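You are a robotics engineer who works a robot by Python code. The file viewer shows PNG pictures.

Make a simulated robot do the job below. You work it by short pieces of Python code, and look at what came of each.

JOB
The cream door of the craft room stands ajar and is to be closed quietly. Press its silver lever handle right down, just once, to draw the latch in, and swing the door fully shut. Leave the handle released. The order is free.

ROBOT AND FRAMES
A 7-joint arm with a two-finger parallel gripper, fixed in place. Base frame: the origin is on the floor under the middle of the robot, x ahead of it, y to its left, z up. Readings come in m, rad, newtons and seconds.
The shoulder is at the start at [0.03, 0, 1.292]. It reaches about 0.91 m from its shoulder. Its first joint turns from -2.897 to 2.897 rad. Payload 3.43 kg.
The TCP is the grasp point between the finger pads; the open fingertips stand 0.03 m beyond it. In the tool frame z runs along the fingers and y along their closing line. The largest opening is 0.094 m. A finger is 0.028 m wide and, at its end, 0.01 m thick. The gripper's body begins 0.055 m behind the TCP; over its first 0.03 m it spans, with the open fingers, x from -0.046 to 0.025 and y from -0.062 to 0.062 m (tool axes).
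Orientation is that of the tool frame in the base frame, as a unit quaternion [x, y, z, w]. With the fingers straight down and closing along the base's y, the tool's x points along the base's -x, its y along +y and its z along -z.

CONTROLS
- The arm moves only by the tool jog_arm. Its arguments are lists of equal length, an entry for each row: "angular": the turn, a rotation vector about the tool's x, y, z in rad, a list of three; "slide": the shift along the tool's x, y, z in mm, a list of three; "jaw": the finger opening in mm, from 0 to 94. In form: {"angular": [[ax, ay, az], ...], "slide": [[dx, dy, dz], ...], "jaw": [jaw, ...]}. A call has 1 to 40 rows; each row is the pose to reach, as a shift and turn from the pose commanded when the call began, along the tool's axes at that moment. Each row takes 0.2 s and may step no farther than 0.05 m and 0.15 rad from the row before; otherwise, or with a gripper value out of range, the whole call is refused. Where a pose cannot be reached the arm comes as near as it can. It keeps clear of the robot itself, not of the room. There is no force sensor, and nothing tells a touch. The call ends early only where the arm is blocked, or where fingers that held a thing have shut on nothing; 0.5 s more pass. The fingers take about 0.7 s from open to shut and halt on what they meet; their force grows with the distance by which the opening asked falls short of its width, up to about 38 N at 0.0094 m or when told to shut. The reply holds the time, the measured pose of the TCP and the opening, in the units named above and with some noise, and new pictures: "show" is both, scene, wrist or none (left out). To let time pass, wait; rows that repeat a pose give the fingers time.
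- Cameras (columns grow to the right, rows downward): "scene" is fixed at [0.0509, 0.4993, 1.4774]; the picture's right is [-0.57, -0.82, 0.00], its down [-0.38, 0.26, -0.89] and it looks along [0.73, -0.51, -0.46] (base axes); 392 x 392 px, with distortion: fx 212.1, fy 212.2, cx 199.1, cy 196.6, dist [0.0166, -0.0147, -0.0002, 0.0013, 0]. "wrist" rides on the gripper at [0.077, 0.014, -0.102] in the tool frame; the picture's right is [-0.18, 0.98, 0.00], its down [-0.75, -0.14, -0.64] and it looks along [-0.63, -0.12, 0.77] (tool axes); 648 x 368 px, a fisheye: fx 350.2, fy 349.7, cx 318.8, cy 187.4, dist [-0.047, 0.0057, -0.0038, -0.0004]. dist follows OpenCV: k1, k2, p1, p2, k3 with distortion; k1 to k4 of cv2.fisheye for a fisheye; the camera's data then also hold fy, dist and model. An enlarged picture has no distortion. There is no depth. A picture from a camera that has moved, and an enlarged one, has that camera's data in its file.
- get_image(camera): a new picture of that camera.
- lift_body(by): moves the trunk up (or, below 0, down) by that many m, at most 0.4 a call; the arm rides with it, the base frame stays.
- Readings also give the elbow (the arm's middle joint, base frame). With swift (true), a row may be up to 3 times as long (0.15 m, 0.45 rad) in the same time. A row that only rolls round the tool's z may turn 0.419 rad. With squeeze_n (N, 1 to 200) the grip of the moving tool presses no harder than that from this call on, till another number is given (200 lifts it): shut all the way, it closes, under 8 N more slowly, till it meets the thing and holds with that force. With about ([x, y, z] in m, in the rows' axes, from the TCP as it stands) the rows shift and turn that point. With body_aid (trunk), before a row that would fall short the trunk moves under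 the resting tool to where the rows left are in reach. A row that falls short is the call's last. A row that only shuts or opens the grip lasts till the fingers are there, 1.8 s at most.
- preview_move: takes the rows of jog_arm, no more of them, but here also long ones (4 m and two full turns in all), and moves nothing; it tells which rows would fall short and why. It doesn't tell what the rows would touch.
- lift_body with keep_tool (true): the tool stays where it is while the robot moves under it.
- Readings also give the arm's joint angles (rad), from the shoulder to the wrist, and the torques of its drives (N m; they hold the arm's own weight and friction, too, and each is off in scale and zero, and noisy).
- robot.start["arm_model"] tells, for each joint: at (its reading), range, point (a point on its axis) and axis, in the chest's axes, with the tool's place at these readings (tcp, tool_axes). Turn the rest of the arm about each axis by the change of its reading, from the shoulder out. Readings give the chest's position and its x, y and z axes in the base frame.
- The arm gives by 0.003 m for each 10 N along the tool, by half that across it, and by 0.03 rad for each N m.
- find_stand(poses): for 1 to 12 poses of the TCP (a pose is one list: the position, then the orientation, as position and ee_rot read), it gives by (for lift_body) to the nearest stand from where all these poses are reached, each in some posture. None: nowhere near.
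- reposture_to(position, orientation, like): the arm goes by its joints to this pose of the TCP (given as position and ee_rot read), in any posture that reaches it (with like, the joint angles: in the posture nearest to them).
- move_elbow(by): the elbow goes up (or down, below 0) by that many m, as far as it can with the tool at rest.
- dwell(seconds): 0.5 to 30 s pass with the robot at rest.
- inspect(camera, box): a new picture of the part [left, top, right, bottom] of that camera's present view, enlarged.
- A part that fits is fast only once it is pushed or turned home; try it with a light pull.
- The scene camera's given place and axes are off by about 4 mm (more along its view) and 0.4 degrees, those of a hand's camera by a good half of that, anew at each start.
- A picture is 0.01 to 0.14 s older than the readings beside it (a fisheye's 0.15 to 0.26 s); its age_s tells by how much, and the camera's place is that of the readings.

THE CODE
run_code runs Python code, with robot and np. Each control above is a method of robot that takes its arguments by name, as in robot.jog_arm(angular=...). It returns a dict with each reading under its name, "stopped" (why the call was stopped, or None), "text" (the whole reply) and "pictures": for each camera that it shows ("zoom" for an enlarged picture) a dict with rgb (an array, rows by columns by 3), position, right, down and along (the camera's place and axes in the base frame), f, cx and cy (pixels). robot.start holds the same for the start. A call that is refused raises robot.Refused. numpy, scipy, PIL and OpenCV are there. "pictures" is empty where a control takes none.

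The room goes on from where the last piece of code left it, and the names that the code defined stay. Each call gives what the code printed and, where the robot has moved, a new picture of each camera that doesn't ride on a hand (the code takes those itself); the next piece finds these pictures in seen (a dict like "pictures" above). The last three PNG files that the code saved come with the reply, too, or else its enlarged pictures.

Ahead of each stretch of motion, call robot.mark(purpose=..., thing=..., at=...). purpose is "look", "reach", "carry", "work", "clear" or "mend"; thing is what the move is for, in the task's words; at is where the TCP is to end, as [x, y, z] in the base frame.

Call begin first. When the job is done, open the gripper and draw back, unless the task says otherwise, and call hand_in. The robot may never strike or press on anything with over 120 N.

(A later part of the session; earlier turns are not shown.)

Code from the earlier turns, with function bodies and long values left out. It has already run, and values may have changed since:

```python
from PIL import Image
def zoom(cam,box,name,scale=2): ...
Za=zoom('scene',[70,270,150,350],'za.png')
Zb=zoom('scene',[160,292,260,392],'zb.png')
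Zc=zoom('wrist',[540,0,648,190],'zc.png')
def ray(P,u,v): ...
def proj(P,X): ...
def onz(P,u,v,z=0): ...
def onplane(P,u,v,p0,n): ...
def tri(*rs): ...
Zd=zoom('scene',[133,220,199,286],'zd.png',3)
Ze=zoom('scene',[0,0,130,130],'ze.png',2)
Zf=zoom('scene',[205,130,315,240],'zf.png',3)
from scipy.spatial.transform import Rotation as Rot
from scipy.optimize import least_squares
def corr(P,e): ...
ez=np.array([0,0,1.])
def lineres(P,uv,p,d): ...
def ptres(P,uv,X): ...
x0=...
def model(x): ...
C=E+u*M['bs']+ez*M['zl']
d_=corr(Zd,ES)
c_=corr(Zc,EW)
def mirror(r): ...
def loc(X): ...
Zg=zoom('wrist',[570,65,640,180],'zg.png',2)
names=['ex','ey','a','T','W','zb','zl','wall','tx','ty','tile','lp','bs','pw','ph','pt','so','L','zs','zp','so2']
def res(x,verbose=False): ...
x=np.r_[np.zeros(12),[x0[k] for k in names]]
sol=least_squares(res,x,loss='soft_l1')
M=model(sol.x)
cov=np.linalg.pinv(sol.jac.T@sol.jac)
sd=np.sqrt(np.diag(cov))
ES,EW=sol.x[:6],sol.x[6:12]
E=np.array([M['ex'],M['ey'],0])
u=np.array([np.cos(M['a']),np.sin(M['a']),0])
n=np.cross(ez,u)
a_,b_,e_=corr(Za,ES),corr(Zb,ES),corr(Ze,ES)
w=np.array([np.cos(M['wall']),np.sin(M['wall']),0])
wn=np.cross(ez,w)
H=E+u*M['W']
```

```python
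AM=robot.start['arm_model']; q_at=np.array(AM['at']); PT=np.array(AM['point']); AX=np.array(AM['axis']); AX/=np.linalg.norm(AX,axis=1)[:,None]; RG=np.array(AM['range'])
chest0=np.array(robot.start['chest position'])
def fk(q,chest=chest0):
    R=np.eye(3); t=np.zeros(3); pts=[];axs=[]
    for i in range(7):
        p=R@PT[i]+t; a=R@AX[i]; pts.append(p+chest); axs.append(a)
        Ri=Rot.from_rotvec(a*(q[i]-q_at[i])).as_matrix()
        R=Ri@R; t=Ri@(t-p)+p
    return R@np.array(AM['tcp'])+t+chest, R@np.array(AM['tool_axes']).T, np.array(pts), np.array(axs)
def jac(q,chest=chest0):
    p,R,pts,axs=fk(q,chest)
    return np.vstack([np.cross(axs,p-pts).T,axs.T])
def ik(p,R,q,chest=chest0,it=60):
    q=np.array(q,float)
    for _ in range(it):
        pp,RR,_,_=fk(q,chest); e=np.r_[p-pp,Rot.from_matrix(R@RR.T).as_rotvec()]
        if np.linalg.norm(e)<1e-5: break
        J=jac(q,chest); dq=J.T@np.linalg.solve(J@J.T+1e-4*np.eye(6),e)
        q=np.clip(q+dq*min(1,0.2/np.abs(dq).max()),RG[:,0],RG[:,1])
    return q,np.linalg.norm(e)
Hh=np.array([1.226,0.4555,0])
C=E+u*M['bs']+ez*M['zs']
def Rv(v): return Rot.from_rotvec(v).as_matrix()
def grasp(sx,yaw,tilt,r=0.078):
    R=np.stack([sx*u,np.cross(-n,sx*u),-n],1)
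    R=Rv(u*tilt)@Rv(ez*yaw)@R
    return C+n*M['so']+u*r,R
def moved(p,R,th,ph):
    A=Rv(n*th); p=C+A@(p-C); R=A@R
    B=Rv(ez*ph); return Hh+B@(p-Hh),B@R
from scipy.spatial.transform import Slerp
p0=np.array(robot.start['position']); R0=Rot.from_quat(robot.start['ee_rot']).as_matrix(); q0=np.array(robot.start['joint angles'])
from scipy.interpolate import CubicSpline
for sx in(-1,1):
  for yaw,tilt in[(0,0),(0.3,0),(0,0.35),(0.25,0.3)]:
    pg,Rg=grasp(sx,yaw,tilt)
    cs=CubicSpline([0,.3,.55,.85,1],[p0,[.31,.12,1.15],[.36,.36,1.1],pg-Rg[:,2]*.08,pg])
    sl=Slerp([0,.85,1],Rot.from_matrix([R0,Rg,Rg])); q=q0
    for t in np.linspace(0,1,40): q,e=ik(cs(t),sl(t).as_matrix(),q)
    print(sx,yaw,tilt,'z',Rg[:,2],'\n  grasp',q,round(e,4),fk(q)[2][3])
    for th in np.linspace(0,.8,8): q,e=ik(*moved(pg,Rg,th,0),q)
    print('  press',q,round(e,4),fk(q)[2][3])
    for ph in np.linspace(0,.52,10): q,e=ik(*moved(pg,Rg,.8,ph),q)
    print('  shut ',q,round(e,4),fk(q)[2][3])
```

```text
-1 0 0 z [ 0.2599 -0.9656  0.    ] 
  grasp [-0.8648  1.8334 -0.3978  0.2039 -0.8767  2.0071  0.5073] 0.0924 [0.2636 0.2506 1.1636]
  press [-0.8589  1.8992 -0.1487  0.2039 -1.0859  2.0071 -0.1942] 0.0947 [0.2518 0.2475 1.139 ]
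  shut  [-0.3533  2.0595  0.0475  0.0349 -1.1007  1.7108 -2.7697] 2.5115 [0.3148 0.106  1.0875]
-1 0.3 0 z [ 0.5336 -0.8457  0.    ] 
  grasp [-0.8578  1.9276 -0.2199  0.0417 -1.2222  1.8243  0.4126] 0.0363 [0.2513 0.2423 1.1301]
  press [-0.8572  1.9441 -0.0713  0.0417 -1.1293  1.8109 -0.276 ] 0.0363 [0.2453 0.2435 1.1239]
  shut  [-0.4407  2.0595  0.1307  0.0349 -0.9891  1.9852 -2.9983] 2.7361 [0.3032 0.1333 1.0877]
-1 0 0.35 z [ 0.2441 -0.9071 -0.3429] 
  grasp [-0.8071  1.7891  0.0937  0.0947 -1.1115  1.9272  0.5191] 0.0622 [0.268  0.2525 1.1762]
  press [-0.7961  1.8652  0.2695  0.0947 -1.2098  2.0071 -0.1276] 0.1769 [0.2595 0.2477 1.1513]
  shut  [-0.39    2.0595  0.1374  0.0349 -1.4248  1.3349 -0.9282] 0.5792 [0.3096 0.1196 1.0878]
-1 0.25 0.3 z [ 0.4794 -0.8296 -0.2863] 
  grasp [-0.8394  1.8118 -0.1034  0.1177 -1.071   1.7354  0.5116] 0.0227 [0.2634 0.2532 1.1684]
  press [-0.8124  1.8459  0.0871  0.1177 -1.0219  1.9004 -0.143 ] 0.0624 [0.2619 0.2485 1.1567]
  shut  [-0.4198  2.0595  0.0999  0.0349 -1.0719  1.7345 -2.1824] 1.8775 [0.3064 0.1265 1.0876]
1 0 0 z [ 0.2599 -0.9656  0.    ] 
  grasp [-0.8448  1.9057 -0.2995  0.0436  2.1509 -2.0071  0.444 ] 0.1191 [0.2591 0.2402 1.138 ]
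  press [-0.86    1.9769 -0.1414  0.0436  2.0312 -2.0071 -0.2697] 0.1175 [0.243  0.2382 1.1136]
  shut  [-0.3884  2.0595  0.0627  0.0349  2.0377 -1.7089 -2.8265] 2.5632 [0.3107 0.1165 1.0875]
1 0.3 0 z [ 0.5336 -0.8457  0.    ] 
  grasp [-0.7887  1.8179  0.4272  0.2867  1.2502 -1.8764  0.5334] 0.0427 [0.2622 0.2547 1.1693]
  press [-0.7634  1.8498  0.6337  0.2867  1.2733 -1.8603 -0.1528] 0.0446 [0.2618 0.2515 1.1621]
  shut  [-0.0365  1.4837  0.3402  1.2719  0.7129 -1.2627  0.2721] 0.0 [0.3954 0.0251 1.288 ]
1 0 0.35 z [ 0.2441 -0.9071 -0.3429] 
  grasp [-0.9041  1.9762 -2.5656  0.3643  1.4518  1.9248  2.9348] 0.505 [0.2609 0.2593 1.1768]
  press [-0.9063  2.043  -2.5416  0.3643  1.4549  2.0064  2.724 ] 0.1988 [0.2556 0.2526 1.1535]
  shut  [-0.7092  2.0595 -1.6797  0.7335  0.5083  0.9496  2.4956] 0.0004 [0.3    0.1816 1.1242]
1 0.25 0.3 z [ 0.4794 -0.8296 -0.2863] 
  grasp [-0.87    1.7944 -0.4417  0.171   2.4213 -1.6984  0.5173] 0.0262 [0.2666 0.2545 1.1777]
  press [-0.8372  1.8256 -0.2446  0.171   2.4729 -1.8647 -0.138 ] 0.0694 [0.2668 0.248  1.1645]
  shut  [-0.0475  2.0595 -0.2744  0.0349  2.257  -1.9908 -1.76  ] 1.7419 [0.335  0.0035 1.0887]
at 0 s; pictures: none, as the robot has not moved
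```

```python
f_=corr(Zf,ES); pn=np.array([0.177,0.984,0])
for p in[(360,100),(400,300),(365,240),(470,65),(455,222),(530,130)]:
    print('housing',onplane(f_,*p,p0,pn)-p0)
for p in[(920,300),(860,245),(850,350)]: print('cam',onplane(f_,*p,p0,pn)-p0)
def segd(a,b,c,d):
    t=np.linspace(0,1,60)[:,None]; A=a+(b-a)*t; B=c+(d-c)*t
    return np.linalg.norm(A[:,None]-B[None],axis=2).min()
cam=np.array([0.0509,0.4993,1.4774]); Lc=E-n*.02-u*.005+ez*M['zl']
def occl(q,X):
    p,R,pts,_=fk(q); return [round(segd(cam,X,a,b),3) for a,b in[(pts[1],pts[3]),(pts[3],pts[5]),(pts[5],p-R[:,2]*.06)]]
for yaw in(.5,.6,.7,.8):
  for tilt in(0,.25,.45,.6):
    pg,Rg=grasp(-1,yaw,tilt)
    cs=CubicSpline([0,.3,.55,.85,1],[p0,[.35,.10,1.13],[.38,.30,1.09],pg-Rg[:,2]*.08,pg])
    sl=Slerp([0,.85,1],Rot.from_matrix([R0,Rg,Rg])); q=q0; m4=9;m6=0
    for t in np.linspace(0,1,40): q,e=ik(cs(t),sl(t).as_matrix(),q); m4=min(m4,q[3]);m6=max(m6,q[5])
    print(yaw,tilt,'min q4',round(m4,2),'max q6',round(m6,2),'\n  grasp',q.round(2),round(e,4),fk(q)[2][3],occl(q,Lc))
    for th in np.linspace(0,.75,8): q,e=ik(*moved(pg,Rg,th,0),q)
    print('  press',q.round(2),round(e,4),fk(q)[2][3],occl(q,Lc),occl(q,C))
    for ph in np.linspace(0,.52,10): q,e=ik(*moved(pg,Rg,.75,ph),q)
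    print('  shut ',q.round(2),round(e,4),fk(q)[2][3])
```

```text
housing [ 0.1634 -0.0294  0.119 ]
housing [ 0.1286 -0.0231  0.0521]
housing [ 0.1534 -0.0276  0.0686]
housing [ 0.1009 -0.0182  0.143 ]
housing [ 0.1007 -0.0181  0.0883]
housing [ 0.0659 -0.0119  0.128 ]
cam [-0.1045  0.0188  0.1167]
cam [-0.0805  0.0145  0.126 ]
cam [-0.0837  0.0151  0.0962]
0.5 0 min q4 0.27 max q6 1.71 
  grasp [-0.96  1.8  -0.5   0.4  -1.    1.54  0.57] 0.0 [0.245  0.2727 1.1771] [np.float64(0.09), np.float64(0.043), np.float64(0.172)]
  press [-0.91  1.75 -0.29  0.43 -0.88  1.49 -0.09] 0.0 [0.2534 0.2717 1.1917] [np.float64(0.084), np.float64(0.027), np.float64(0.164)] [np.float64(0.122), np.float64(0.06), np.float64(0.121)]
  shut  [-0.75  1.61 -0.85  1.4  -2.2   0.43  1.31] 0.0 [0.315  0.2259 1.2523]
0.5 0.25 min q4 0.54 max q6 1.48 
  grasp [-0.98  1.59 -0.38  0.72 -0.97  1.35  0.77] 0.0 [0.2431 0.294  1.2492] [np.float64(0.074), np.float64(0.002), np.float64(0.171)]
  press [-0.83  1.86 -0.15  0.08 -0.82  1.65 -0.16] 0.0075 [0.2641 0.2447 1.1535] [np.float64(0.103), np.float64(0.025), np.float64(0.161)] [np.float64(0.145), np.float64(0.053), np.float64(0.114)]
  shut  [-0.23  2.06  0.08  0.03 -0.6   2.01 -2.53] 2.2666 [0.3258 0.0705 1.0876]
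0.5 0.45 min q4 0.81 max q6 1.29 
  grasp [-0.98  1.47 -0.34  0.88 -0.92  1.18  0.87] 0.0 [0.2448 0.2957 1.2944] [np.float64(0.087), np.float64(0.032), np.float64(0.169)]
  press [-0.79  1.79 -0.08  0.13 -0.73  1.66 -0.07] 0.0142 [0.2758 0.2443 1.1749] [np.float64(0.095), np.float64(0.004), np.float64(0.159)] [np.float64(0.134), np.float64(0.025), np.float64(0.108)]
  shut  [-0.17  2.06 -0.02  0.03 -0.68  2.01 -2.01] 1.8637 [0.3299 0.0503 1.0875]
0.5 0.6 min q4 0.95 max q6 1.15 
  grasp [-0.97  1.38 -0.32  0.99 -0.88  1.05  0.92] 0.0 [0.247  0.2923 1.3246] [np.float64(0.105), np.float64(0.053), np.float64(0.168)]
  press [-0.76  1.77 -0.03  0.12 -0.67  1.67 -0.03] 0.0166 [0.284  0.2395 1.1825] [np.float64(0.096), np.float64(0.018), np.float64(0.157)] [np.float64(0.133), np.float64(0.008), np.float64(0.104)]
  shut  [-0.17  2.06 -0.04  0.03 -0.67  2.01 -1.72] 1.6296 [0.3302 0.0485 1.0875]
0.6 0 min q4 0.54 max q6 1.51 
  grasp [-1.03  1.68 -0.48  0.71 -1.08  1.38  0.73] 0.0 [0.2301 0.2974 1.2198] [np.float64(0.075), np.float64(0.032), np.float64(0.166)]
  press [-0.93  1.59 -0.23  0.74 -0.96  1.31  0.04] 0.0 [0.2533 0.2859 1.2462] [np.float64(0.077), np.float64(0.002), np.float64(0.159)] [np.float64(0.103), np.float64(0.033), np.float64(0.115)]
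  shut  [-0.63  1.48 -0.68  1.45 -2.47  0.53  1.34] 0.0 [0.339  0.1958 1.2946]
0.6 0.25 min q4 0.83 max q6 1.32 
  grasp [-1.04  1.53 -0.43  0.89 -1.02  1.21  0.88] 0.0 [0.2298 0.3054 1.2708] [np.float64(0.072), np.float64(0.005), np.float64(0.165)]
  press [-0.86  1.59 -0.14  0.62 -0.85  1.37  0.05] 0.0 [0.2709 0.2713 1.2461] [np.float64(0.086), np.float64(0.022), np.float64(0.163)] [np.float64(0.11), np.float64(0.011), np.float64(0.115)]
  shut  [-0.6   1.41 -0.63  1.39 -2.15  0.29  1.08] 0.0 [0.3442 0.1852 1.3195]
0.6 0.45 min q4 0.99 max q6 1.15 
  grasp [-1.03  1.43 -0.4   1.02 -0.98  1.06  0.97] 0.0 [0.2309 0.3048 1.3086] [np.float64(0.086), np.float64(0.027), np.float64(0.164)]
  press [-0.81  1.59 -0.07  0.53 -0.75  1.41  0.07] 0.0 [0.2837 0.2594 1.2457] [np.float64(0.095), np.float64(0.039), np.float64(0.165)] [np.float64(0.117), np.float64(0.01), np.float64(0.113)]
  shut  [-0.51  1.35 -0.52  1.31 -1.39  0.23  0.31] 0.0 [0.3555 0.1599 1.3399]
0.6 0.6 min q4 1.1 max q6 1.02 
  grasp [-1.02  1.36 -0.39  1.11 -0.94  0.93  1.03] 0.0 [0.2319 0.3016 1.3345] [np.float64(0.102), np.float64(0.045), np.float64(0.162)]
  press [-0.77  1.59 -0.03  0.49 -0.68  1.42  0.09] 0.0 [0.2927 0.2504 1.2469] [np.float64(0.103), np.float64(0.053), np.float64(0.165)] [np.float64(0.123), np.float64(0.024), np.float64(0.111)]
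  shut  [-0.35  1.29 -0.27  1.23 -1.14  0.39 -0.07] 0.0 [0.3719 0.1126 1.3578]
0.7 0 min q4 0.83 max q6 1.36 
  grasp [-1.08  1.62 -0.52  0.9  -1.13  1.25  0.84] 0.0 [0.2158 0.3106 1.2407] [np.float64(0.072), np.float64(0.032), np.float64(0.16)]
  press [-0.95  1.5  -0.23  0.92 -1.    1.15  0.12] 0.0 [0.2507 0.2912 1.2799] [np.float64(0.084), np.float64(0.015), np.float64(0.154)] [np.float64(0.103), np.float64(0.019), np.float64(0.11)]
  shut  [-0.54  1.41 -0.58  1.48 -2.7   0.57  1.41] 0.0 [0.3529 0.1696 1.3199]
0.7 0.25 min q4 1.01 max q6 1.18 
  grasp [-1.09  1.5  -0.48  1.03 -1.08  1.09  0.98] 0.0 [0.2151 0.315  1.2835] [np.float64(0.071), np.float64(0.006), np.float64(0.159)]
  press [-0.87  1.48 -0.15  0.84 -0.88  1.19  0.14] 0.0 [0.2693 0.2764 1.2864] [np.float64(0.1), np.float64(0.04), np.float64(0.157)] [np.float64(0.114), np.float64(0.008), np.float64(0.109)]
  shut  [-0.48  1.33 -0.48  1.43 -2.46  0.34  1.2 ] 0.0 [0.3592 0.1498 1.3472]
0.7 0.45 min q4 1.13 max q6 1.02 
  grasp [-1.09  1.41 -0.48  1.14 -1.03  0.93  1.08] 0.0 [0.2146 0.3145 1.3155] [np.float64(0.082), np.float64(0.018), np.float64(0.156)]
  press [-0.82  1.47 -0.09  0.79 -0.78  1.21  0.16] 0.0 [0.2831 0.2639 1.2919] [np.float64(0.114), np.float64(0.061), np.float64(0.159)] [np.float64(0.125), np.float64(0.028), np.float64(0.108)]
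  shut  [-0.69  1.5  -0.91  1.36 -1.28 -0.16  0.51] 0.0 [0.3302 0.2089 1.2952]
0.7 0.6 min q4 1.21 max q6 0.88 
  grasp [-1.09  1.36 -0.49  1.21 -1.    0.8   1.15] 0.0 [0.2134 0.3128 1.337 ] [np.float64(0.093), np.float64(0.033), np.float64(0.149)]
  press [-0.77  1.45 -0.04  0.77 -0.7   1.21  0.19] 0.0 [0.293  0.254  1.2968] [np.float64(0.126), np.float64(0.076), np.float64(0.16)] [np.float64(0.136), np.float64(0.044), np.float64(0.106)]
  shut  [-0.33  1.26 -0.29  1.29 -1.18  0.25 -0.03] 0.0 [0.3717 0.1067 1.3678]
0.8 0 min q4 1.02 max q6 1.22 
  grasp [-1.14  1.59 -0.57  1.04 -1.19  1.13  0.95] 0.0 [0.2006 0.3209 1.2528] [np.float64(0.071), np.float64(0.037), np.float64(0.153)]
  press [-0.96  1.43 -0.25  1.07 -1.04  1.    0.19] 0.0 [0.2467 0.294  1.3059] [np.float64(0.094), np.float64(0.025), np.float64(0.148)] [np.float64(0.107), np.float64(0.011), np.float64(0.104)]
  shut  [-0.36  1.31 -0.37  1.5  -2.86  0.61  1.28] 0.0103 [0.3722 0.1147 1.3525]
0.8 0.25 min q4 1.15 max q6 1.05 
  grasp [-1.15  1.49 -0.56  1.15 -1.13  0.96  1.09] 0.0 [0.1979 0.3245 1.2885] [np.float64(0.07), np.float64(0.014), np.float64(0.15)]
  press [-0.89  1.41 -0.17  1.   -0.91  1.03  0.21] 0.0 [0.2652 0.2789 1.315 ] [np.float64(0.113), np.float64(0.05), np.float64(0.151)] [np.float64(0.122), np.float64(0.016), np.float64(0.103)]
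  shut  [-0.36  1.27 -0.35  1.45 -2.7   0.37  1.27] 0.0 [0.37   0.1129 1.3666]
0.8 0.45 min q4 1.24 max q6 0.88 
  grasp [-1.16  1.42 -0.58  1.24 -1.09  0.8   1.2 ] 0.0 [0.1942 0.3257 1.3141] [np.float64(0.075), np.float64(0.003), np.float64(0.143)]
  press [-0.83  1.38 -0.11  0.97 -0.8   1.03  0.23] 0.0 [0.2791 0.2659 1.3222] [np.float64(0.129), np.float64(0.071), np.float64(0.153)] [np.float64(0.136), np.float64(0.036), np.float64(0.102)]
  shut  [-0.74  1.6  -1.1   1.39 -1.05 -0.41  0.43] 0.0 [0.3203 0.2207 1.2639]
0.8 0.6 min q4 1.3 max q6 0.79 
  grasp [-1.18  1.38 -0.62  1.3  -1.03  0.66  1.27] 0.0 [0.1892 0.3267 1.3296] [np.float64(0.08), np.float64(0.013), np.float64(0.131)]
  press [-0.79  1.37 -0.08  0.95 -0.72  1.03  0.25] 0.0 [0.2888 0.2557 1.3279] [np.float64(0.142), np.float64(0.086), np.float64(0.154)] [np.float64(0.148), np.float64(0.052), np.float64(0.1)]
  shut  [-0.33  1.25 -0.33  1.33 -1.24  0.1   0.03] 0.0 [0.3715 0.1027 1.3739]
at 0 s; pictures: none, as the robot has not moved
```

```python
def occl(q,X,ch):
    p,R,pts,_=fk(q,ch); return float(round(min(segd(cam,X,a,b) for a,b in[(pts[1],pts[3]),(pts[3],pts[5]),(pts[5],p-R[:,2]*.06)]),3))
def sw(X,ph): return Hh+Rv(ez*ph)@(X-Hh)
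for dz in(-.15,-.22,-.29):
 ch=chest0+ez*dz
 for yaw in(.45,.52,.6):
  for tilt in(0,):
    pg,Rg=grasp(-1,yaw,tilt); ps=p0+ez*dz
    cs=CubicSpline([0,.3,.55,.85,1],[ps,[.35,.10,ps[2]*.6+.4*1.02],[.38,.30,1.02],pg-Rg[:,2]*.08,pg])
    sl=Slerp([0,.85,1],Rot.from_matrix([R0,Rg,Rg])); q=q0; m4=9;m6=0
    for t in np.linspace(0,1,40): q,e=ik(cs(t),sl(t).as_matrix(),q,ch); m4=min(m4,q[3]);m6=max(m6,q[5])
    print(dz,yaw,tilt,'min q4',round(m4,2),'max q6',round(m6,2),'\n  grasp',q.round(2),round(e,4),fk(q,ch)[2][3],occl(q,Lc,ch))
    for th in np.linspace(0,.75,8): q,e=ik(*moved(pg,Rg,th,0),q,ch)
    print('  press',q.round(2),round(e,4),fk(q,ch)[2][3],occl(q,Lc,ch),occl(q,C,ch)); oc=[]
    for ph in np.linspace(0,.52,10): q,e=ik(*moved(pg,Rg,.75,ph),q,ch); oc.append(occl(q,sw(Lc,ph),ch))
    print('  shut ',q.round(2),round(e,4),fk(q,ch)[2][3],oc)
def rows(poses,pc,Rc):
    return dict(angular=[Rot.from_matrix(Rc.T@R).as_rotvec().tolist() for p,R in poses],slide=[(Rc.T@(p-pc)*1000).tolist() for p,R in poses])
pg,Rg=grasp(-1,.65,0)
ps=[(np.array([.35,.1,1.13]),Slerp([0,1],Rot.from_matrix([R0,Rg]))(.4).as_matrix()),(pg-Rg[:,2]*.08,Rg),(pg,Rg),moved(pg,Rg,.75,0),moved(pg,Rg,.75,.26),moved(pg,Rg,.75,.52),moved(pg,Rg,0,.52)]
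r=robot.preview_move(**rows(ps,p0,R0),jaw=[60]*len(ps)); print(r)
pg,Rg=grasp(-1,.5,0)
ps=[(pg-Rg[:,2]*.06,Rg),(pg,Rg),moved(pg,Rg,.75,0),moved(pg,Rg,.75,.26),moved(pg,Rg,.75,.52),moved(pg,Rg,0,.52)]
print(robot.find_stand(poses=[list(p)+list(Rot.from_matrix(R).as_quat()) for p,R in ps]))
```

```text
-0.15 0.45 0 min q4 0.63 max q6 1.71 
  grasp [-0.97  1.36 -0.28  0.86 -1.24  1.57  0.61] 0.0 [0.2451 0.2925 1.184 ] 0.04
  press [-0.89  1.33 -0.08  0.85 -1.11  1.56 -0.06] 0.0 [0.2621 0.2782 1.1903] 0.024 0.058
  shut  [-0.51  1.07 -0.43  1.61 -2.21  0.67  0.72] 0.0 [0.3301 0.1505 1.287 ] [0.024, 0.01, 0.004, 0.006, 0.003, 0.003, 0.002, 0.005, 0.011, 0.017]
-0.15 0.52 0 min q4 0.84 max q6 1.63 
  grasp [-0.98  1.31 -0.28  0.97 -1.28  1.5   0.67] 0.0 [0.2387 0.2939 1.202 ] 0.035
  press [-0.88  1.27 -0.07  0.96 -1.12  1.48 -0.02] 0.0 [0.2604 0.2748 1.2125] 0.013 0.047
  shut  [-0.47  1.03 -0.39  1.64 -2.33  0.64  0.78] 0.0 [0.331  0.1367 1.2983] [0.013, 0.004, 0.006, 0.008, 0.009, 0.007, 0.003, 0.004, 0.009, 0.016]
-0.15 0.6 0 min q4 1.01 max q6 1.55 
  grasp [-1.    1.26 -0.28  1.09 -1.34  1.42  0.74] 0.0 [0.232  0.2945 1.2192] 0.032
  press [-0.88  1.21 -0.05  1.06 -1.15  1.38  0.03] 0.0 [0.2584 0.2697 1.2348] 0.005 0.037
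  shut  [-0.41  0.99 -0.34  1.66 -2.46  0.6   0.83] 0.0 [0.3323 0.1186 1.3103] [0.005, 0.008, 0.012, 0.012, 0.01, 0.008, 0.004, 0.005, 0.009, 0.015]
-0.22 0.45 0 min q4 0.74 max q6 1.75 
  grasp [-0.95  1.21 -0.21  0.94 -1.32  1.6   0.55] 0.0 [0.2431 0.2815 1.1663] 0.05
  press [-0.87  1.2  -0.03  0.92 -1.16  1.61 -0.11] 0.0 [0.2596 0.2669 1.1702] 0.035 0.068
  shut  [-0.43  0.89 -0.3   1.66 -2.17  0.68  0.52] 0.0 [0.3119 0.1164 1.2737] [0.035, 0.022, 0.015, 0.013, 0.013, 0.015, 0.018, 0.022, 0.028, 0.035]
-0.22 0.52 0 min q4 0.92 max q6 1.69 
  grasp [-0.96  1.16 -0.21  1.04 -1.36  1.53  0.61] 0.0 [0.2371 0.2796 1.1835] 0.045
  press [-0.86  1.14 -0.01  1.01 -1.17  1.53 -0.08] 0.0 [0.2572 0.2608 1.1899] 0.025 0.058
  shut  [-0.39  0.86 -0.27  1.68 -2.26  0.62  0.55] 0.0 [0.3103 0.1038 1.2827] [0.025, 0.015, 0.01, 0.01, 0.01, 0.012, 0.016, 0.02, 0.026, 0.033]
-0.22 0.6 0 min q4 1.07 max q6 1.62 
  grasp [-0.97  1.11 -0.21  1.15 -1.42  1.46  0.67] 0.0 [0.2311 0.2767 1.2005] 0.04
  press [-0.85  1.08  0.01  1.11 -1.18  1.44 -0.04] 0.0 [0.2545 0.2531 1.2101] 0.015 0.049
  shut  [-0.34  0.83 -0.23  1.7  -2.37  0.56  0.6 ] 0.0 [0.3088 0.0879 1.2917] [0.015, 0.007, 0.005, 0.005, 0.006, 0.009, 0.014, 0.018, 0.024, 0.03]
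-0.29 0.45 0 min q4 0.76 max q6 1.81 
  grasp [-0.92  1.09 -0.15  0.95 -1.39  1.64  0.46] 0.0 [0.2409 0.2662 1.1368] 0.064
  press [-0.84  1.09  0.02  0.93 -1.21  1.67 -0.2 ] 0.0 [0.2555 0.2533 1.138 ] 0.052 0.083
  shut  [-0.35  0.74 -0.19  1.66 -2.08  0.67  0.29] 0.0 [0.2876 0.0865 1.2466] [0.052, 0.04, 0.034, 0.032, 0.033, 0.036, 0.039, 0.044, 0.049, 0.054]
-0.29 0.52 0 min q4 0.93 max q6 1.75 
  grasp [-0.92  1.04 -0.14  1.05 -1.43  1.57  0.51] 0.0 [0.235  0.2614 1.154 ] 0.058
  press [-0.83  1.03  0.04  1.01 -1.21  1.6  -0.17] 0.0 [0.2525 0.2453 1.1563] 0.042 0.074
  shut  [-0.32  0.71 -0.17  1.68 -2.13  0.6   0.3 ] 0.0 [0.2842 0.0758 1.2536] [0.042, 0.032, 0.028, 0.028, 0.029, 0.032, 0.036, 0.041, 0.045, 0.051]
-0.29 0.6 0 min q4 1.09 max q6 1.69 
  grasp [-0.93  0.99 -0.13  1.16 -1.49  1.51  0.57] 0.0 [0.229  0.2554 1.1711] 0.053
  press [-0.82  0.97  0.07  1.1  -1.21  1.51 -0.14] 0.0 [0.2491 0.2356 1.1751] 0.032 0.065
  shut  [-0.27  0.68 -0.14  1.69 -2.2   0.51  0.33] 0.0 [0.2809 0.0632 1.2604] [0.032, 0.025, 0.023, 0.023, 0.026, 0.029, 0.032, 0.037, 0.041, 0.046]
{'stopped': None, 'text': 'every row is in reach', 'every row is in reach': '', 'pictures': {}}
{'stopped': None, 'text': 'by: -0.2', 'by': -0.2, 'pictures': {}}
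at 0 s; pictures: scene
```

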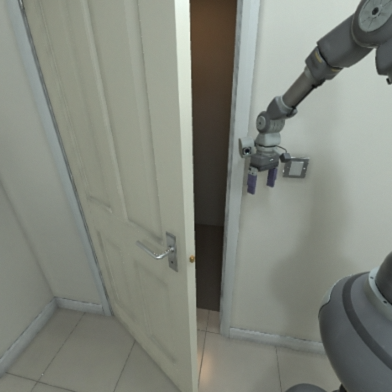

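```python
YAW=.65; RG_=.076
pg,Rg=grasp(-1,YAW,0,RG_)
def ease(N,a=0.25):
    t=np.linspace(0,1,2001); v=np.minimum(1,np.minimum(t,1-t)/a); v=v*v*(3-2*v)*.85+.15*np.sqrt(v); s=np.cumsum(v); s=(s-s[0])/(s[-1]-s[0])
    return np.interp(np.arange(1,N+1)/N,t,s)
def spline(pts):
    pts=np.array(pts,float); d=np.r_[0,np.cumsum(np.linalg.norm(np.diff(pts,axis=0),axis=1))]
    return CubicSpline(d/d[-1],pts,bc_type='natural')
ppre=pg-Rg[:,2]*.115
print(pg,ppre)
cs=spline([p0,[.405,.05,1.135],[.365,.21,1.08],[.405,.355,1.035],ppre])
sl=Slerp([0,.92,1],Rot.from_matrix([R0,Rg,Rg]))
path=[(cs(t),sl(t).as_matrix()) for t in ease(22)]
def boxd(X,c,ax,h):
    l=np.abs((X-c)@ax.T)-h; return np.linalg.norm(np.maximum(l,0),axis=-1)
def link6(q):
    R=np.eye(3); t=np.zeros(3)
    for i in range(6):
        p=R@PT[i]+t; a=R@AX[i]; Ri=Rv(a*(q[i]-q_at[i])); R=Ri@R; t=Ri@(t-p)+p
    return R,t
def clear(q):
    p,R,pts,_=fk(q); S=[]
    for l,r_ in[((0,.05,.02),.018),((0,-.05,.02),.018),((0,.05,-.07),.04),((0,-.05,-.07),.04),((.085,.015,-.11),.028),((0,0,-.14),.055),((0,0,-.205),.055)]: S.append((p+R@l,r_))
    for t in np.linspace(0,1,5): S.append((pts[3]+(pts[5]-pts[3])*t,.055))
    R6,t6=link6(q); S.append((R6@(np.array(AM['tcp'])+[.09,-.016,.10])+t6+chest0,.055))
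    X=np.array([s[0] for s in S]); rr=np.array([s[1] for s in S]); ax=np.array([u,n,ez])
    dd=boxd(X,E+u*.388-n*.02+ez,ax,np.array([.388,.02,1]))-rr
    dh=boxd(X,C+u*.052-n*.02,ax,np.array([.063,.088,.012]))-rr
    dw=(X-H)@wn-.013-rr
    return [(round(d.min(),3),int(d.argmin())) for d in(dd,dh,dw)]
q=q0; pp,RR=p0,R0
for p,R in path:
    q,e=ik(p,R,q); print(p,round(np.linalg.norm(p-pp),3),round(Rot.from_matrix(R@RR.T).magnitude(),3),q.round(2),[(float(a),b) for a,b in clear(q)]); pp,RR=p,R
ps=path+[(pg,Rg)]+[moved(pg,Rg,t,0) for t in(.3,.6,.9)]+[moved(pg,Rg,.9,t) for t in(.1,.2,.3,.4,.54)]+[moved(pg,Rg,t,.54) for t in(.6,.3,0)]
print(robot.preview_move(**rows(ps,p0,R0),jaw=[60]*len(ps))['text'])
```

```text
[0.5934 0.3395 1.0211] [0.5024 0.4098 1.0211]
[ 0.4977 -0.0895  1.1759] 0.003 0.008 [ 0.2   0.51  0.02  1.84 -0.02  0.78 -0.17] [(0.209, 2), (0.22, 0), (-0.008, 12)]
[ 0.4924 -0.0826  1.174 ] 0.009 0.027 [ 0.18  0.49  0.01  1.88 -0.05  0.75 -0.14] [(0.2, 2), (0.214, 0), (0.005, 12)]
[ 0.4821 -0.0689  1.1703] 0.018 0.054 [ 0.11  0.46 -0.01  1.95 -0.1   0.68 -0.08] [(0.184, 2), (0.204, 0), (0.032, 12)]
[ 0.4667 -0.0481  1.1645] 0.027 0.082 [-0.    0.43 -0.06  2.05 -0.2   0.6   0.04] [(0.161, 2), (0.191, 0), (0.075, 12)]
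[ 0.4477 -0.0213  1.1569] 0.034 0.104 [-0.18  0.4  -0.14  2.16 -0.35  0.51  0.25] [(0.125, 12), (0.177, 0), (0.136, 12)]
[0.4282 0.0084 1.1481] 0.037 0.114 [-0.43  0.4  -0.27  2.25 -0.55  0.45  0.52] [(0.06, 12), (0.167, 0), (0.177, 1)]
[0.4106 0.039  1.1386] 0.037 0.114 [-0.69  0.43 -0.4   2.31 -0.74  0.43  0.8 ] [(0.023, 12), (0.155, 12), (0.209, 1)]
[0.3956 0.0705 1.1282] 0.036 0.114 [-0.91  0.5  -0.48  2.33 -0.86  0.45  1.04] [(0.039, 12), (0.149, 12), (0.242, 1)]
[0.3834 0.1029 1.1171] 0.036 0.114 [-1.08  0.58 -0.51  2.32 -0.92  0.5   1.2 ] [(0.062, 12), (0.147, 12), (0.273, 1)]
[0.3742 0.1365 1.1053] 0.037 0.114 [-1.2   0.68 -0.49  2.27 -0.92  0.59  1.29] [(0.086, 12), (0.145, 12), (0.304, 1)]
[0.3681 0.1713 1.0932] 0.037 0.114 [-1.28  0.78 -0.46  2.19 -0.9   0.69  1.33] [(0.104, 0), (0.141, 12), (0.334, 1)]
[0.3651 0.2075 1.0808] 0.038 0.114 [-1.34  0.88 -0.42  2.08 -0.87  0.81  1.33] [(0.095, 1), (0.141, 12), (0.364, 1)]
[0.3655 0.2448 1.0686] 0.039 0.114 [-1.38  0.98 -0.4   1.95 -0.85  0.94  1.31] [(0.083, 1), (0.134, 0), (0.393, 1)]
[0.3703 0.2817 1.0569] 0.039 0.114 [-1.41  1.09 -0.38  1.8  -0.84  1.06  1.26] [(0.071, 1), (0.119, 0), (0.418, 1)]
[0.3807 0.3163 1.0463] 0.038 0.114 [-1.42  1.2  -0.38  1.63 -0.85  1.18  1.19] [(0.07, 1), (0.102, 0), (0.439, 1)]
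[0.3978 0.3464 1.0374] 0.036 0.114 [-1.41  1.31 -0.39  1.46 -0.88  1.28  1.11] [(0.08, 1), (0.085, 1), (0.452, 1)]
[0.4224 0.3703 1.0308] 0.035 0.114 [-1.39  1.42 -0.42  1.29 -0.92  1.36  1.02] [(0.093, 1), (0.067, 1), (0.456, 1)]
[0.4504 0.3873 1.0264] 0.033 0.104 [-1.35  1.52 -0.45  1.12 -0.97  1.41  0.93] [(0.107, 1), (0.054, 0), (0.453, 1)]
[0.4748 0.3986 1.0237] 0.027 0.016 [-1.3   1.58 -0.46  0.98 -0.99  1.44  0.85] [(0.112, 1), (0.054, 0), (0.445, 0)]
[0.4915 0.4055 1.0221] 0.018 0.0 [-1.26  1.62 -0.47  0.87 -0.99  1.45  0.8 ] [(0.115, 1), (0.056, 0), (0.438, 0)]
[0.5    0.4088 1.0213] 0.009 0.0 [-1.24  1.64 -0.47  0.81 -0.99  1.46  0.77] [(0.116, 1), (0.058, 0), (0.434, 1)]
[0.5024 0.4098 1.0211] 0.003 0.0 [-1.23  1.65 -0.47  0.79 -0.99  1.47  0.76] [(0.116, 1), (0.058, 0), (0.433, 1)]
every row is in reach
at 0 s; pictures: scene
```

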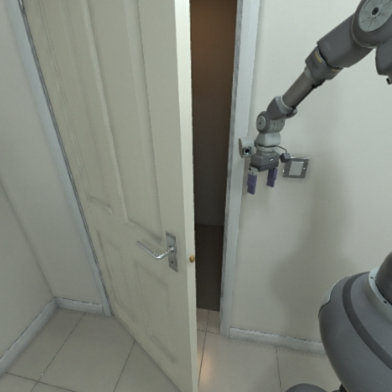

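```python
cs=spline([p0,[.385,.0,1.14],[.335,.17,1.085],[.39,.345,1.035],ppre])
sl=Slerp([0,.92,1],Rot.from_matrix([R0,Rg,Rg]))
path=[(cs(t),sl(t).as_matrix()) for t in ease(24)]
q=q0; pp,RR=p0,R0
for p,R in path:
    q,e=ik(p,R,q)
    ring=np.array([p+R@[.09*np.cos(a),.09*np.sin(a),-.1] for a in np.linspace(0,6.28,24)])
    wc=(boxd(ring,E+u*.388-n*.02+ez,np.array([u,n,ez]),np.array([.388,.02,1]))-.055).min()
    print(p,round(np.linalg.norm(p-pp),3),q.round(2),[(float(a),b) for a,b in clear(q)],round(wc,3)); pp,RR=p,R
print(robot.preview_move(**rows(path,p0,R0),jaw=[60]*len(path))['text'])
```

```text
[ 0.4973 -0.0903  1.176 ] 0.002 [ 0.21  0.51  0.02  1.84 -0.02  0.78 -0.17] [(0.21, 2), (0.22, 0), (-0.008, 12)] 0.155
[ 0.4908 -0.0862  1.1742] 0.008 [ 0.19  0.49  0.02  1.88 -0.04  0.75 -0.15] [(0.204, 2), (0.218, 0), (0.003, 12)] 0.149
[ 0.4781 -0.078   1.1708] 0.016 [ 0.15  0.46 -0.    1.96 -0.08  0.69 -0.11] [(0.194, 2), (0.213, 0), (0.025, 12)] 0.137
[ 0.4588 -0.0652  1.1654] 0.024 [ 0.07  0.42 -0.04  2.06 -0.16  0.6  -0.03] [(0.181, 2), (0.207, 0), (0.06, 12)] 0.123
[ 0.4345 -0.0477  1.1582] 0.031 [-0.07  0.37 -0.11  2.18 -0.29  0.5   0.13] [(0.165, 12), (0.203, 0), (0.112, 12)] 0.104
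[ 0.4088 -0.026   1.1497] 0.035 [-0.29  0.35 -0.24  2.31 -0.5   0.41  0.39] [(0.11, 12), (0.197, 12), (0.167, 1)] 0.087
[ 0.3859 -0.0012  1.1404] 0.035 [-0.58  0.36 -0.41  2.4  -0.73  0.36  0.71] [(0.071, 12), (0.179, 12), (0.199, 1)] 0.073
[0.3675 0.0268 1.1306] 0.035 [-0.86  0.42 -0.54  2.46 -0.92  0.35  1.02] [(0.075, 12), (0.18, 12), (0.231, 1)] 0.062
[0.3536 0.0577 1.1202] 0.035 [-1.07  0.5  -0.6   2.47 -1.    0.38  1.23] [(0.1, 12), (0.185, 12), (0.262, 1)] 0.053
[0.3438 0.091  1.1095] 0.036 [-1.21  0.59 -0.58  2.44 -1.    0.45  1.35] [(0.118, 12), (0.188, 12), (0.293, 1)] 0.051
[0.3377 0.126  1.0985] 0.037 [-1.3   0.68 -0.52  2.38 -0.95  0.55  1.4 ] [(0.132, 12), (0.185, 12), (0.322, 1)] 0.053
[0.3351 0.1622 1.0874] 0.038 [-1.36  0.77 -0.47  2.28 -0.9   0.66  1.41] [(0.138, 0), (0.179, 12), (0.351, 1)] 0.057
[0.3358 0.199  1.0763] 0.038 [-1.4   0.86 -0.42  2.16 -0.86  0.78  1.39] [(0.126, 1), (0.174, 12), (0.378, 1)] 0.071
[0.3399 0.2355 1.0655] 0.038 [-1.43  0.96 -0.39  2.02 -0.83  0.91  1.35] [(0.11, 1), (0.161, 0), (0.404, 1)] 0.091
[0.348  0.2705 1.0553] 0.037 [-1.44  1.06 -0.38  1.87 -0.82  1.03  1.3 ] [(0.093, 1), (0.144, 0), (0.425, 1)] 0.114
[0.3608 0.3031 1.0462] 0.036 [-1.45  1.16 -0.38  1.72 -0.83  1.14  1.24] [(0.084, 1), (0.124, 0), (0.443, 1)] 0.135
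[0.3787 0.332  1.0383] 0.035 [-1.44  1.26 -0.39  1.56 -0.85  1.23  1.16] [(0.082, 1), (0.103, 1), (0.454, 1)] 0.152
[0.4023 0.3563 1.0322] 0.034 [-1.42  1.36 -0.41  1.39 -0.89  1.31  1.08] [(0.087, 1), (0.08, 1), (0.458, 1)] 0.16
[0.4302 0.3755 1.0278] 0.034 [-1.39  1.46 -0.44  1.24 -0.94  1.37  0.99] [(0.098, 1), (0.063, 0), (0.457, 1)] 0.159
[0.4571 0.3898 1.0249] 0.031 [-1.34  1.54 -0.46  1.09 -0.97  1.41  0.9 ] [(0.108, 1), (0.052, 0), (0.451, 0)] 0.149
[0.4788 0.3997 1.023 ] 0.024 [-1.29  1.59 -0.47  0.96 -0.98  1.44  0.84] [(0.112, 1), (0.054, 0), (0.443, 0)] 0.14
[0.493  0.4058 1.0218] 0.016 [-1.26  1.62 -0.48  0.86 -0.98  1.45  0.79] [(0.115, 1), (0.057, 0), (0.437, 0)] 0.135
[0.5003 0.4089 1.0212] 0.008 [-1.24  1.64 -0.48  0.8  -0.99  1.46  0.76] [(0.116, 1), (0.058, 0), (0.434, 1)] 0.133
[0.5024 0.4098 1.0211] 0.002 [-1.23  1.65 -0.48  0.79 -0.99  1.47  0.76] [(0.116, 1), (0.058, 0), (0.433, 1)] 0.133
every row is in reach
at 0 s; pictures: scene
```

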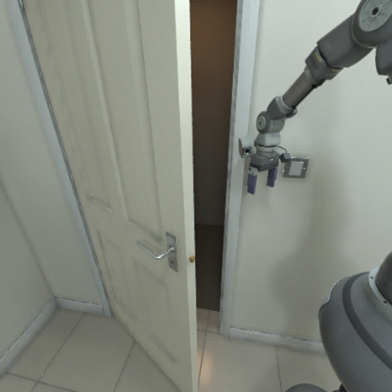

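```python
pc,Rc=p0.copy(),R0.copy(); LOG=[]
def go(poses,jaw,**kw):
    global pc,Rc
    if np.isscalar(jaw): jaw=[jaw]*len(poses)
    r=robot.jog_arm(**rows(poses,pc,Rc),jaw=[float(j) for j in jaw],**kw)
    pc,Rc=poses[-1][0].copy(),poses[-1][1].copy()
    print(r['text']); print('stopped',r['stopped'])
    Rm=Rot.from_quat(r['ee_rot']).as_matrix()
    print('err mm',(np.array(r['position'])-pc)*1000,'rot',Rot.from_matrix(Rm@Rc.T).as_rotvec())
    LOG.append((r,pc.copy(),Rc.copy())); return r
robot.mark(purpose='reach',thing='silver lever handle',at=ppre.tolist())
r=go(path,np.interp(np.arange(24),[0,6,14,23],[94,94,60,60]),show='both')
W1=robot.get_image(camera='wrist')['pictures']['wrist']
Image.fromarray(W1['rgb']).resize((1296,736),Image.BICUBIC).save('w1.png'); W1=dict(W1,scale=2)
print(proj(W1,[C,C+n*M['so'],C+n*M['so']+u*M['L'],Hh+ez]))
```

```text
time_s: 5.2
position: [0.4998, 0.4107, 1.0211]
ee_rot: [0.312, -0.634, 0.636, -0.31]
width: 0.06
joint angles: [-1.239, 1.653, -0.489, 0.787, -0.976, 1.468, 0.754]
joint torques: [-0.09, -25.57, -4.93, -4.58, -0.97, 1.12, 0.14]
elbow: [0.1631, 0.3361, 1.2286]
joints allow a turn about the tool's z of: [2.443, -3.84]
trunk travel left (down, up): [-0.301, 0.289]
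chest position: [0.0005, -0.0003, 1.2912]
chest axes: [[1.0, 0.0, -0.0002], [0.0, 1.0, -0.0003], [0.0002, 0.0003, 1.0]]
stopped None
err mm [-2.6064  0.8889  0.029 ] rot [-0.0038  0.0013 -0.002 ]
[[ 574.2483 -144.8397]
 [ 586.6205  -27.0701]
 [ 649.5305  182.199 ]
 [ 726.8523  377.5804]]
at 5 s; pictures: scene, w1.png
```

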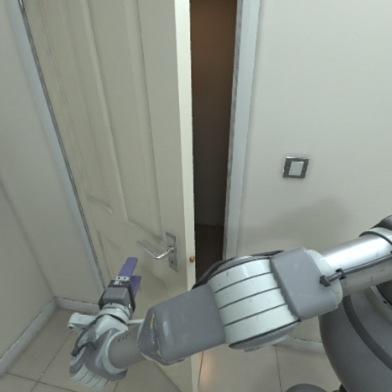

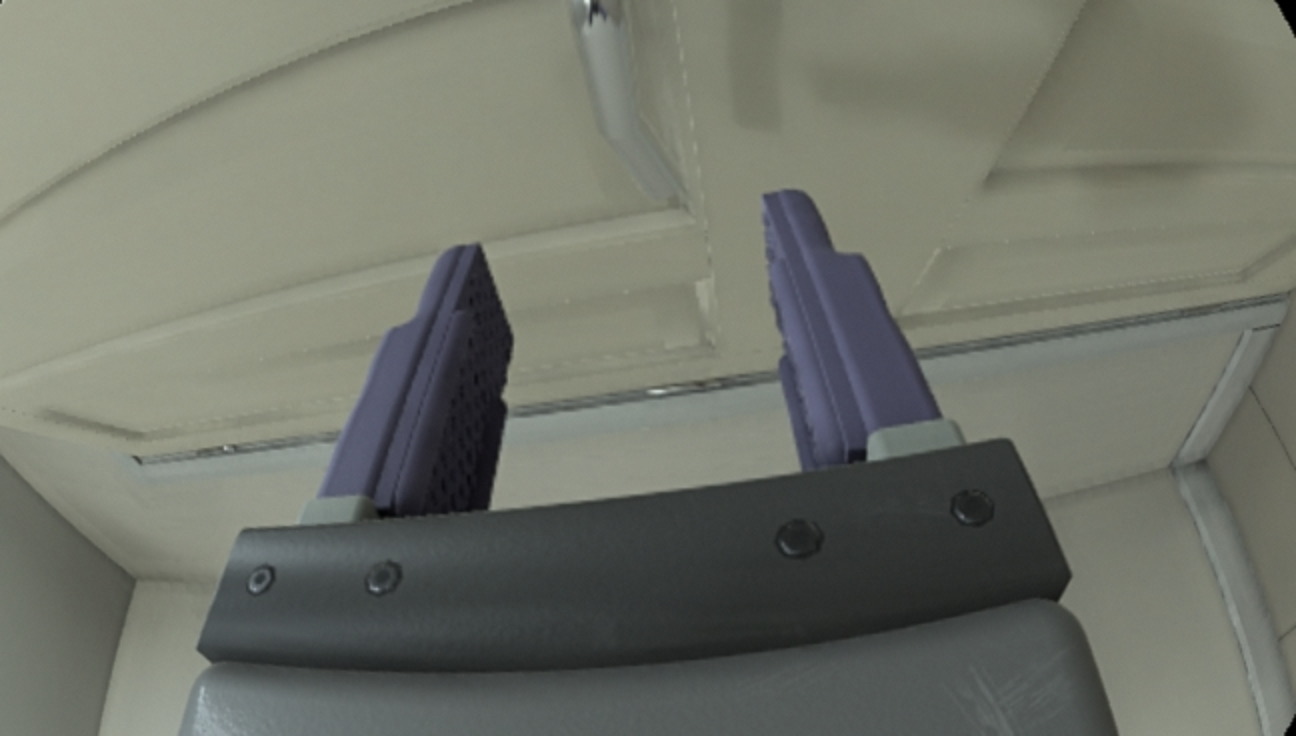

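```python
Zh=zoom('wrist',[255,0,375,120],'zh.png',2)
Zi=zoom('wrist',[290,160,370,240],'zi.png',1)
Zj=zoom('scene',[95,215,205,325],'zj.png',3)
```

```text
zh.png {'position': array([0.3727, 0.4127, 1.0052]), 'right': array([ 0.1134,  0.1444, -0.983 ]), 'down': array([-0.0455,  0.9891,  0.14  ]), 'along': array([0.9925, 0.0289, 0.1188]), 'f': 1552.9, 'cx': 343.6, 'cy': 951.7, 'age_s': 0.237, 'scale': 2} (648, 648, 3)
zi.png {'position': array([0.3727, 0.4127, 1.0052]), 'right': array([ 0.1134,  0.1444, -0.983 ]), 'down': array([-0.0455,  0.9891,  0.14  ]), 'along': array([0.9925, 0.0289, 0.1188]), 'f': 2417.3, 'cx': 244.5, 'cy': 234.7, 'age_s': 0.237, 'scale': 1} (648, 648, 3)
zj.png {'position': array([0.0509, 0.4993, 1.4774]), 'right': array([-0.5705, -0.8213,  0.    ]), 'down': array([-0.3804,  0.2642, -0.8863]), 'along': array([ 0.7279, -0.5056, -0.4632]), 'f': 757.0, 'cx': 371.0, 'cy': -65.2, 'age_s': 0.095, 'scale': 3} (392, 392, 3)
at 5 s; pictures: zh.png, zi.png, zj.png
```

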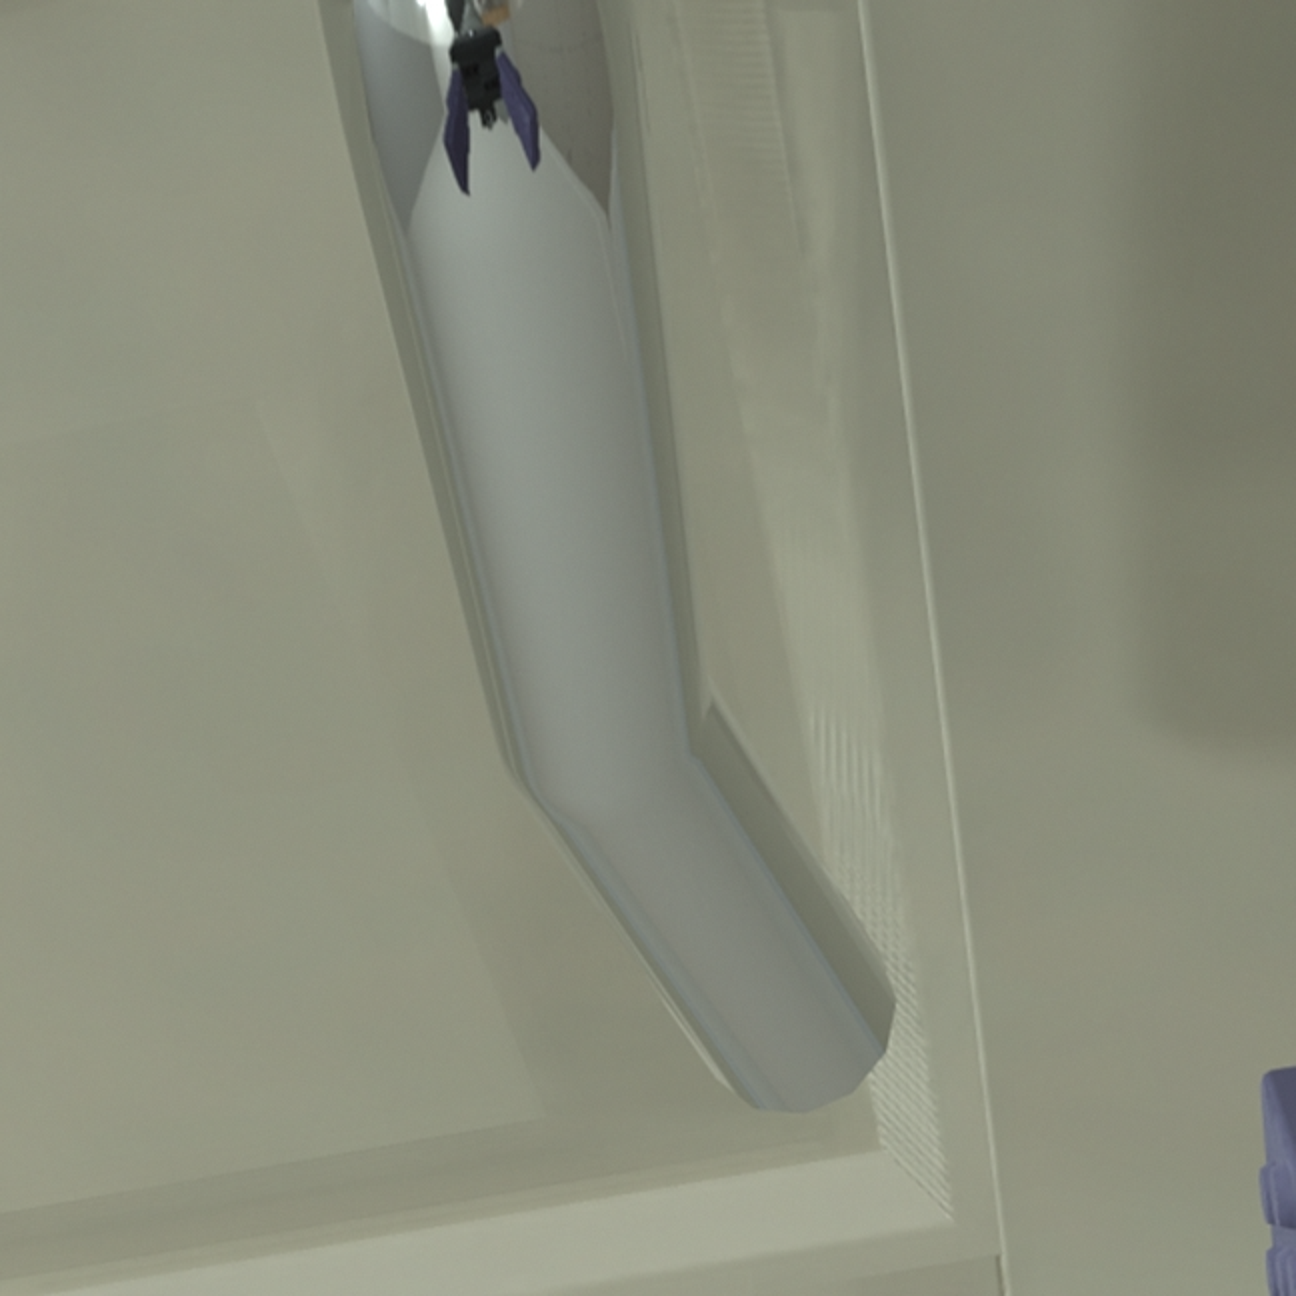

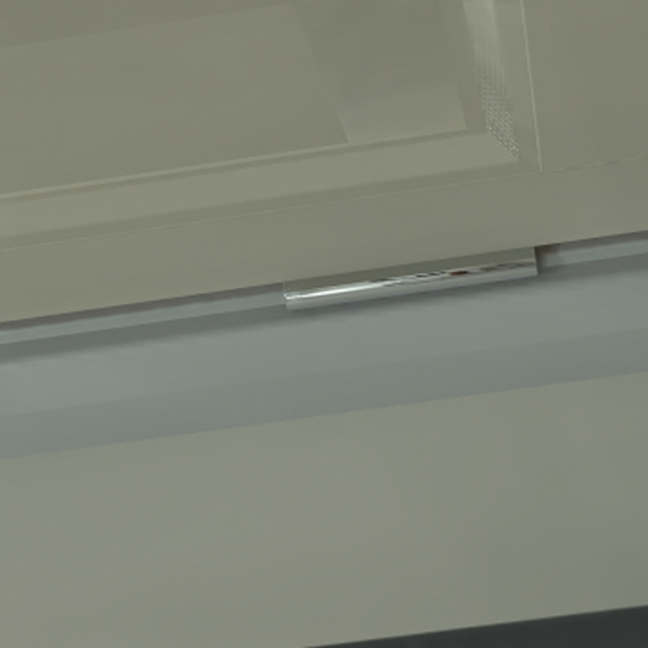

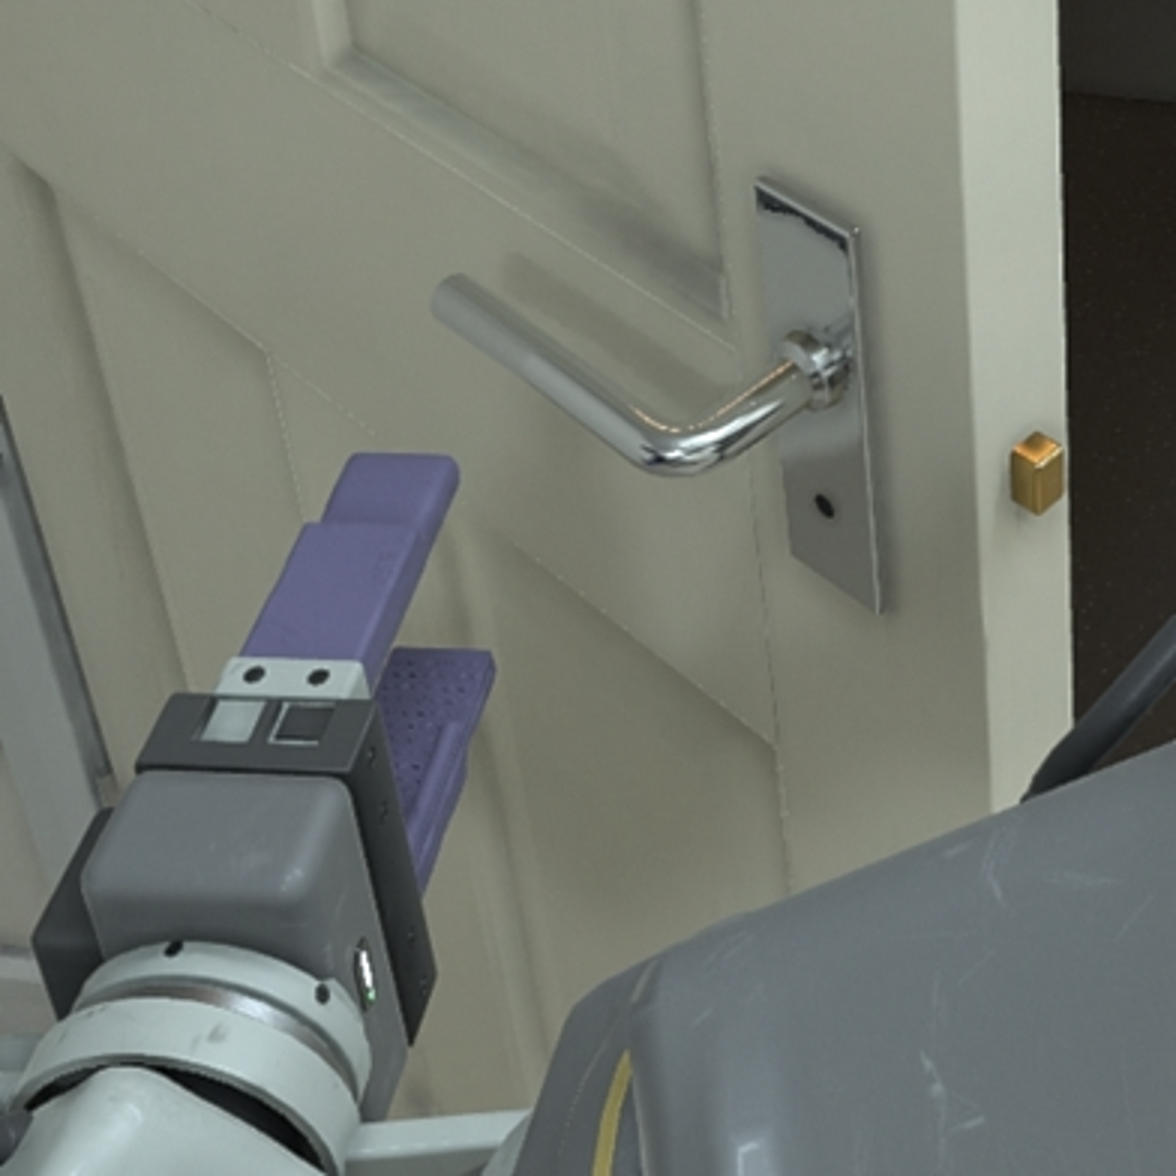

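```python
def wcorr(P,R):
    A=R@R0.T; return corr(P,np.r_[A@EW[:3],A@EW[3:]])
d_=corr(Zd,ES); j_=corr(Zj,ES); g_=corr(Zg,EW)
for nm,h_,i_ in[('raw',Zh,Zi),('corr',wcorr(Zh,Rc),wcorr(Zi,Rc))]:
    print(nm)
    for k,a,b,c in[('tip',(76,405),(800,1030),(153,1150)),('kink',(215,490),(610,730),(197,925))]:
        X,e=tri(ray(d_,*a),ray(h_,*b)); print(k,X,loc(X),np.round(e,4))
        X,e=tri(ray(d_,*a),ray(h_,*b),mirror(ray(g_,*c))); print('  3',X,loc(X),np.round(e,4))
    for a,b in[((325,35),(636,5)),((372,240),(654,200)),((497,735),(706,690))]:
        A=onplane(h_,*a,C+n*M['so'],n);B=onplane(h_,*b,C+n*M['so'],n); print(loc((A+B)/2),A[2]-B[2])
    for p in[(286,296),(536,261)]: print('hinge',onplane(i_,*p,Hh,np.array([1.,0,0])))
    X,e=tri(ray(j_,294,67),ray(h_,1000,1253)); print('rail joint',X,loc(X),e)
    w1=W1 if nm=='raw' else wcorr(W1,Rc)
    print('floor',onz(w1,1288,297,0.007),onz(w1,1284,322))
pm=np.array(r['position'])
print(proj(j_,[pm+Rc@[.014,-.04,.03],pm+Rc@[-.014,-.04,.03],pm+Rc@[.014,.03,.03],pm+Rc@[-.014,.03,.03]]))
print(proj(Zj,[pm+Rc@[.014,-.04,.03],pm+Rc@[-.014,-.04,.03],pm+Rc@[.014,.03,.03],pm+Rc@[-.014,.03,.03]]))
print(Zh['position']-Rc@[.077,.014,-.102], fk(np.array(r['joint angles']))[0])
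rr=robot.get_image(camera='scene'); print(rr['text'])
```

```text
raw
tip [0.6345 0.3475 1.0166] [ 0.1178  0.0554 -0.0044] [0.0018 0.0018]
  3 [0.6336 0.3467 1.0168] [ 0.1167  0.0548 -0.0043] [0.0008 0.0028 0.0021]
kink [0.5872 0.3373 1.0245] [0.0694 0.0578 0.0034] [0.0011 0.0011]
  3 [0.5833 0.3372 1.0243] [0.0656 0.0587 0.0032] [0.0024 0.0025 0.0036]
[ 0.0104  0.0583 -0.0004] 0.015477241463203173
[0.0237 0.0583 0.0007] 0.01538605503020074
[0.0685 0.0583 0.0038] 0.014668655665046382
hinge [1.226  0.4612 1.0958]
hinge [1.226  0.4611 1.0067]
rail joint [0.819  0.3409 1.001 ] [ 0.2942  0.0011 -0.02  ] [0.00040359217748554306, 0.0004035921774857122]
floor [1.2349 0.4613 0.007 ] [1.26   0.5038 0.    ]
corr
tip [0.6376 0.3467 1.0142] [ 0.1205  0.0537 -0.0069] [0.0017 0.0017]
  3 [0.6367 0.3458 1.0144] [ 0.1195  0.0531 -0.0067] [0.0007 0.0028 0.0022]
kink [0.5899 0.3364 1.0222] [0.0718 0.0563 0.0011] [0.001 0.001]
  3 [0.586  0.3362 1.022 ] [0.068  0.0571 0.001 ] [0.0024 0.0025 0.0037]
[ 0.0109  0.0583 -0.0029] 0.015440596422106045
[ 0.0241  0.0583 -0.0018] 0.015342307704730773
[0.0686 0.0583 0.0012] 0.014604644289589519
hinge [1.226  0.4584 1.0927]
hinge [1.226  0.4586 1.0038]
rail joint [0.8235 0.3397 0.9982] [ 0.2983 -0.0013 -0.0229] [0.000737870389824466, 0.0007378703898244627]
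floor [1.2322 0.4626 0.007 ] [1.2575 0.505  0.    ]
[[460.1852 456.4842]
 [354.1738 453.2587]
 [495.5072 650.556 ]
 [394.8591 647.0871]]
[[468.3504 425.7577]
 [362.374  421.9033]
 [501.9679 619.7119]
 [401.4304 615.6658]]
[0.5005 0.4113 1.0192] [0.5006 0.4099 1.0213]
taken
at 5 s; pictures: none, as the robot has not moved
```

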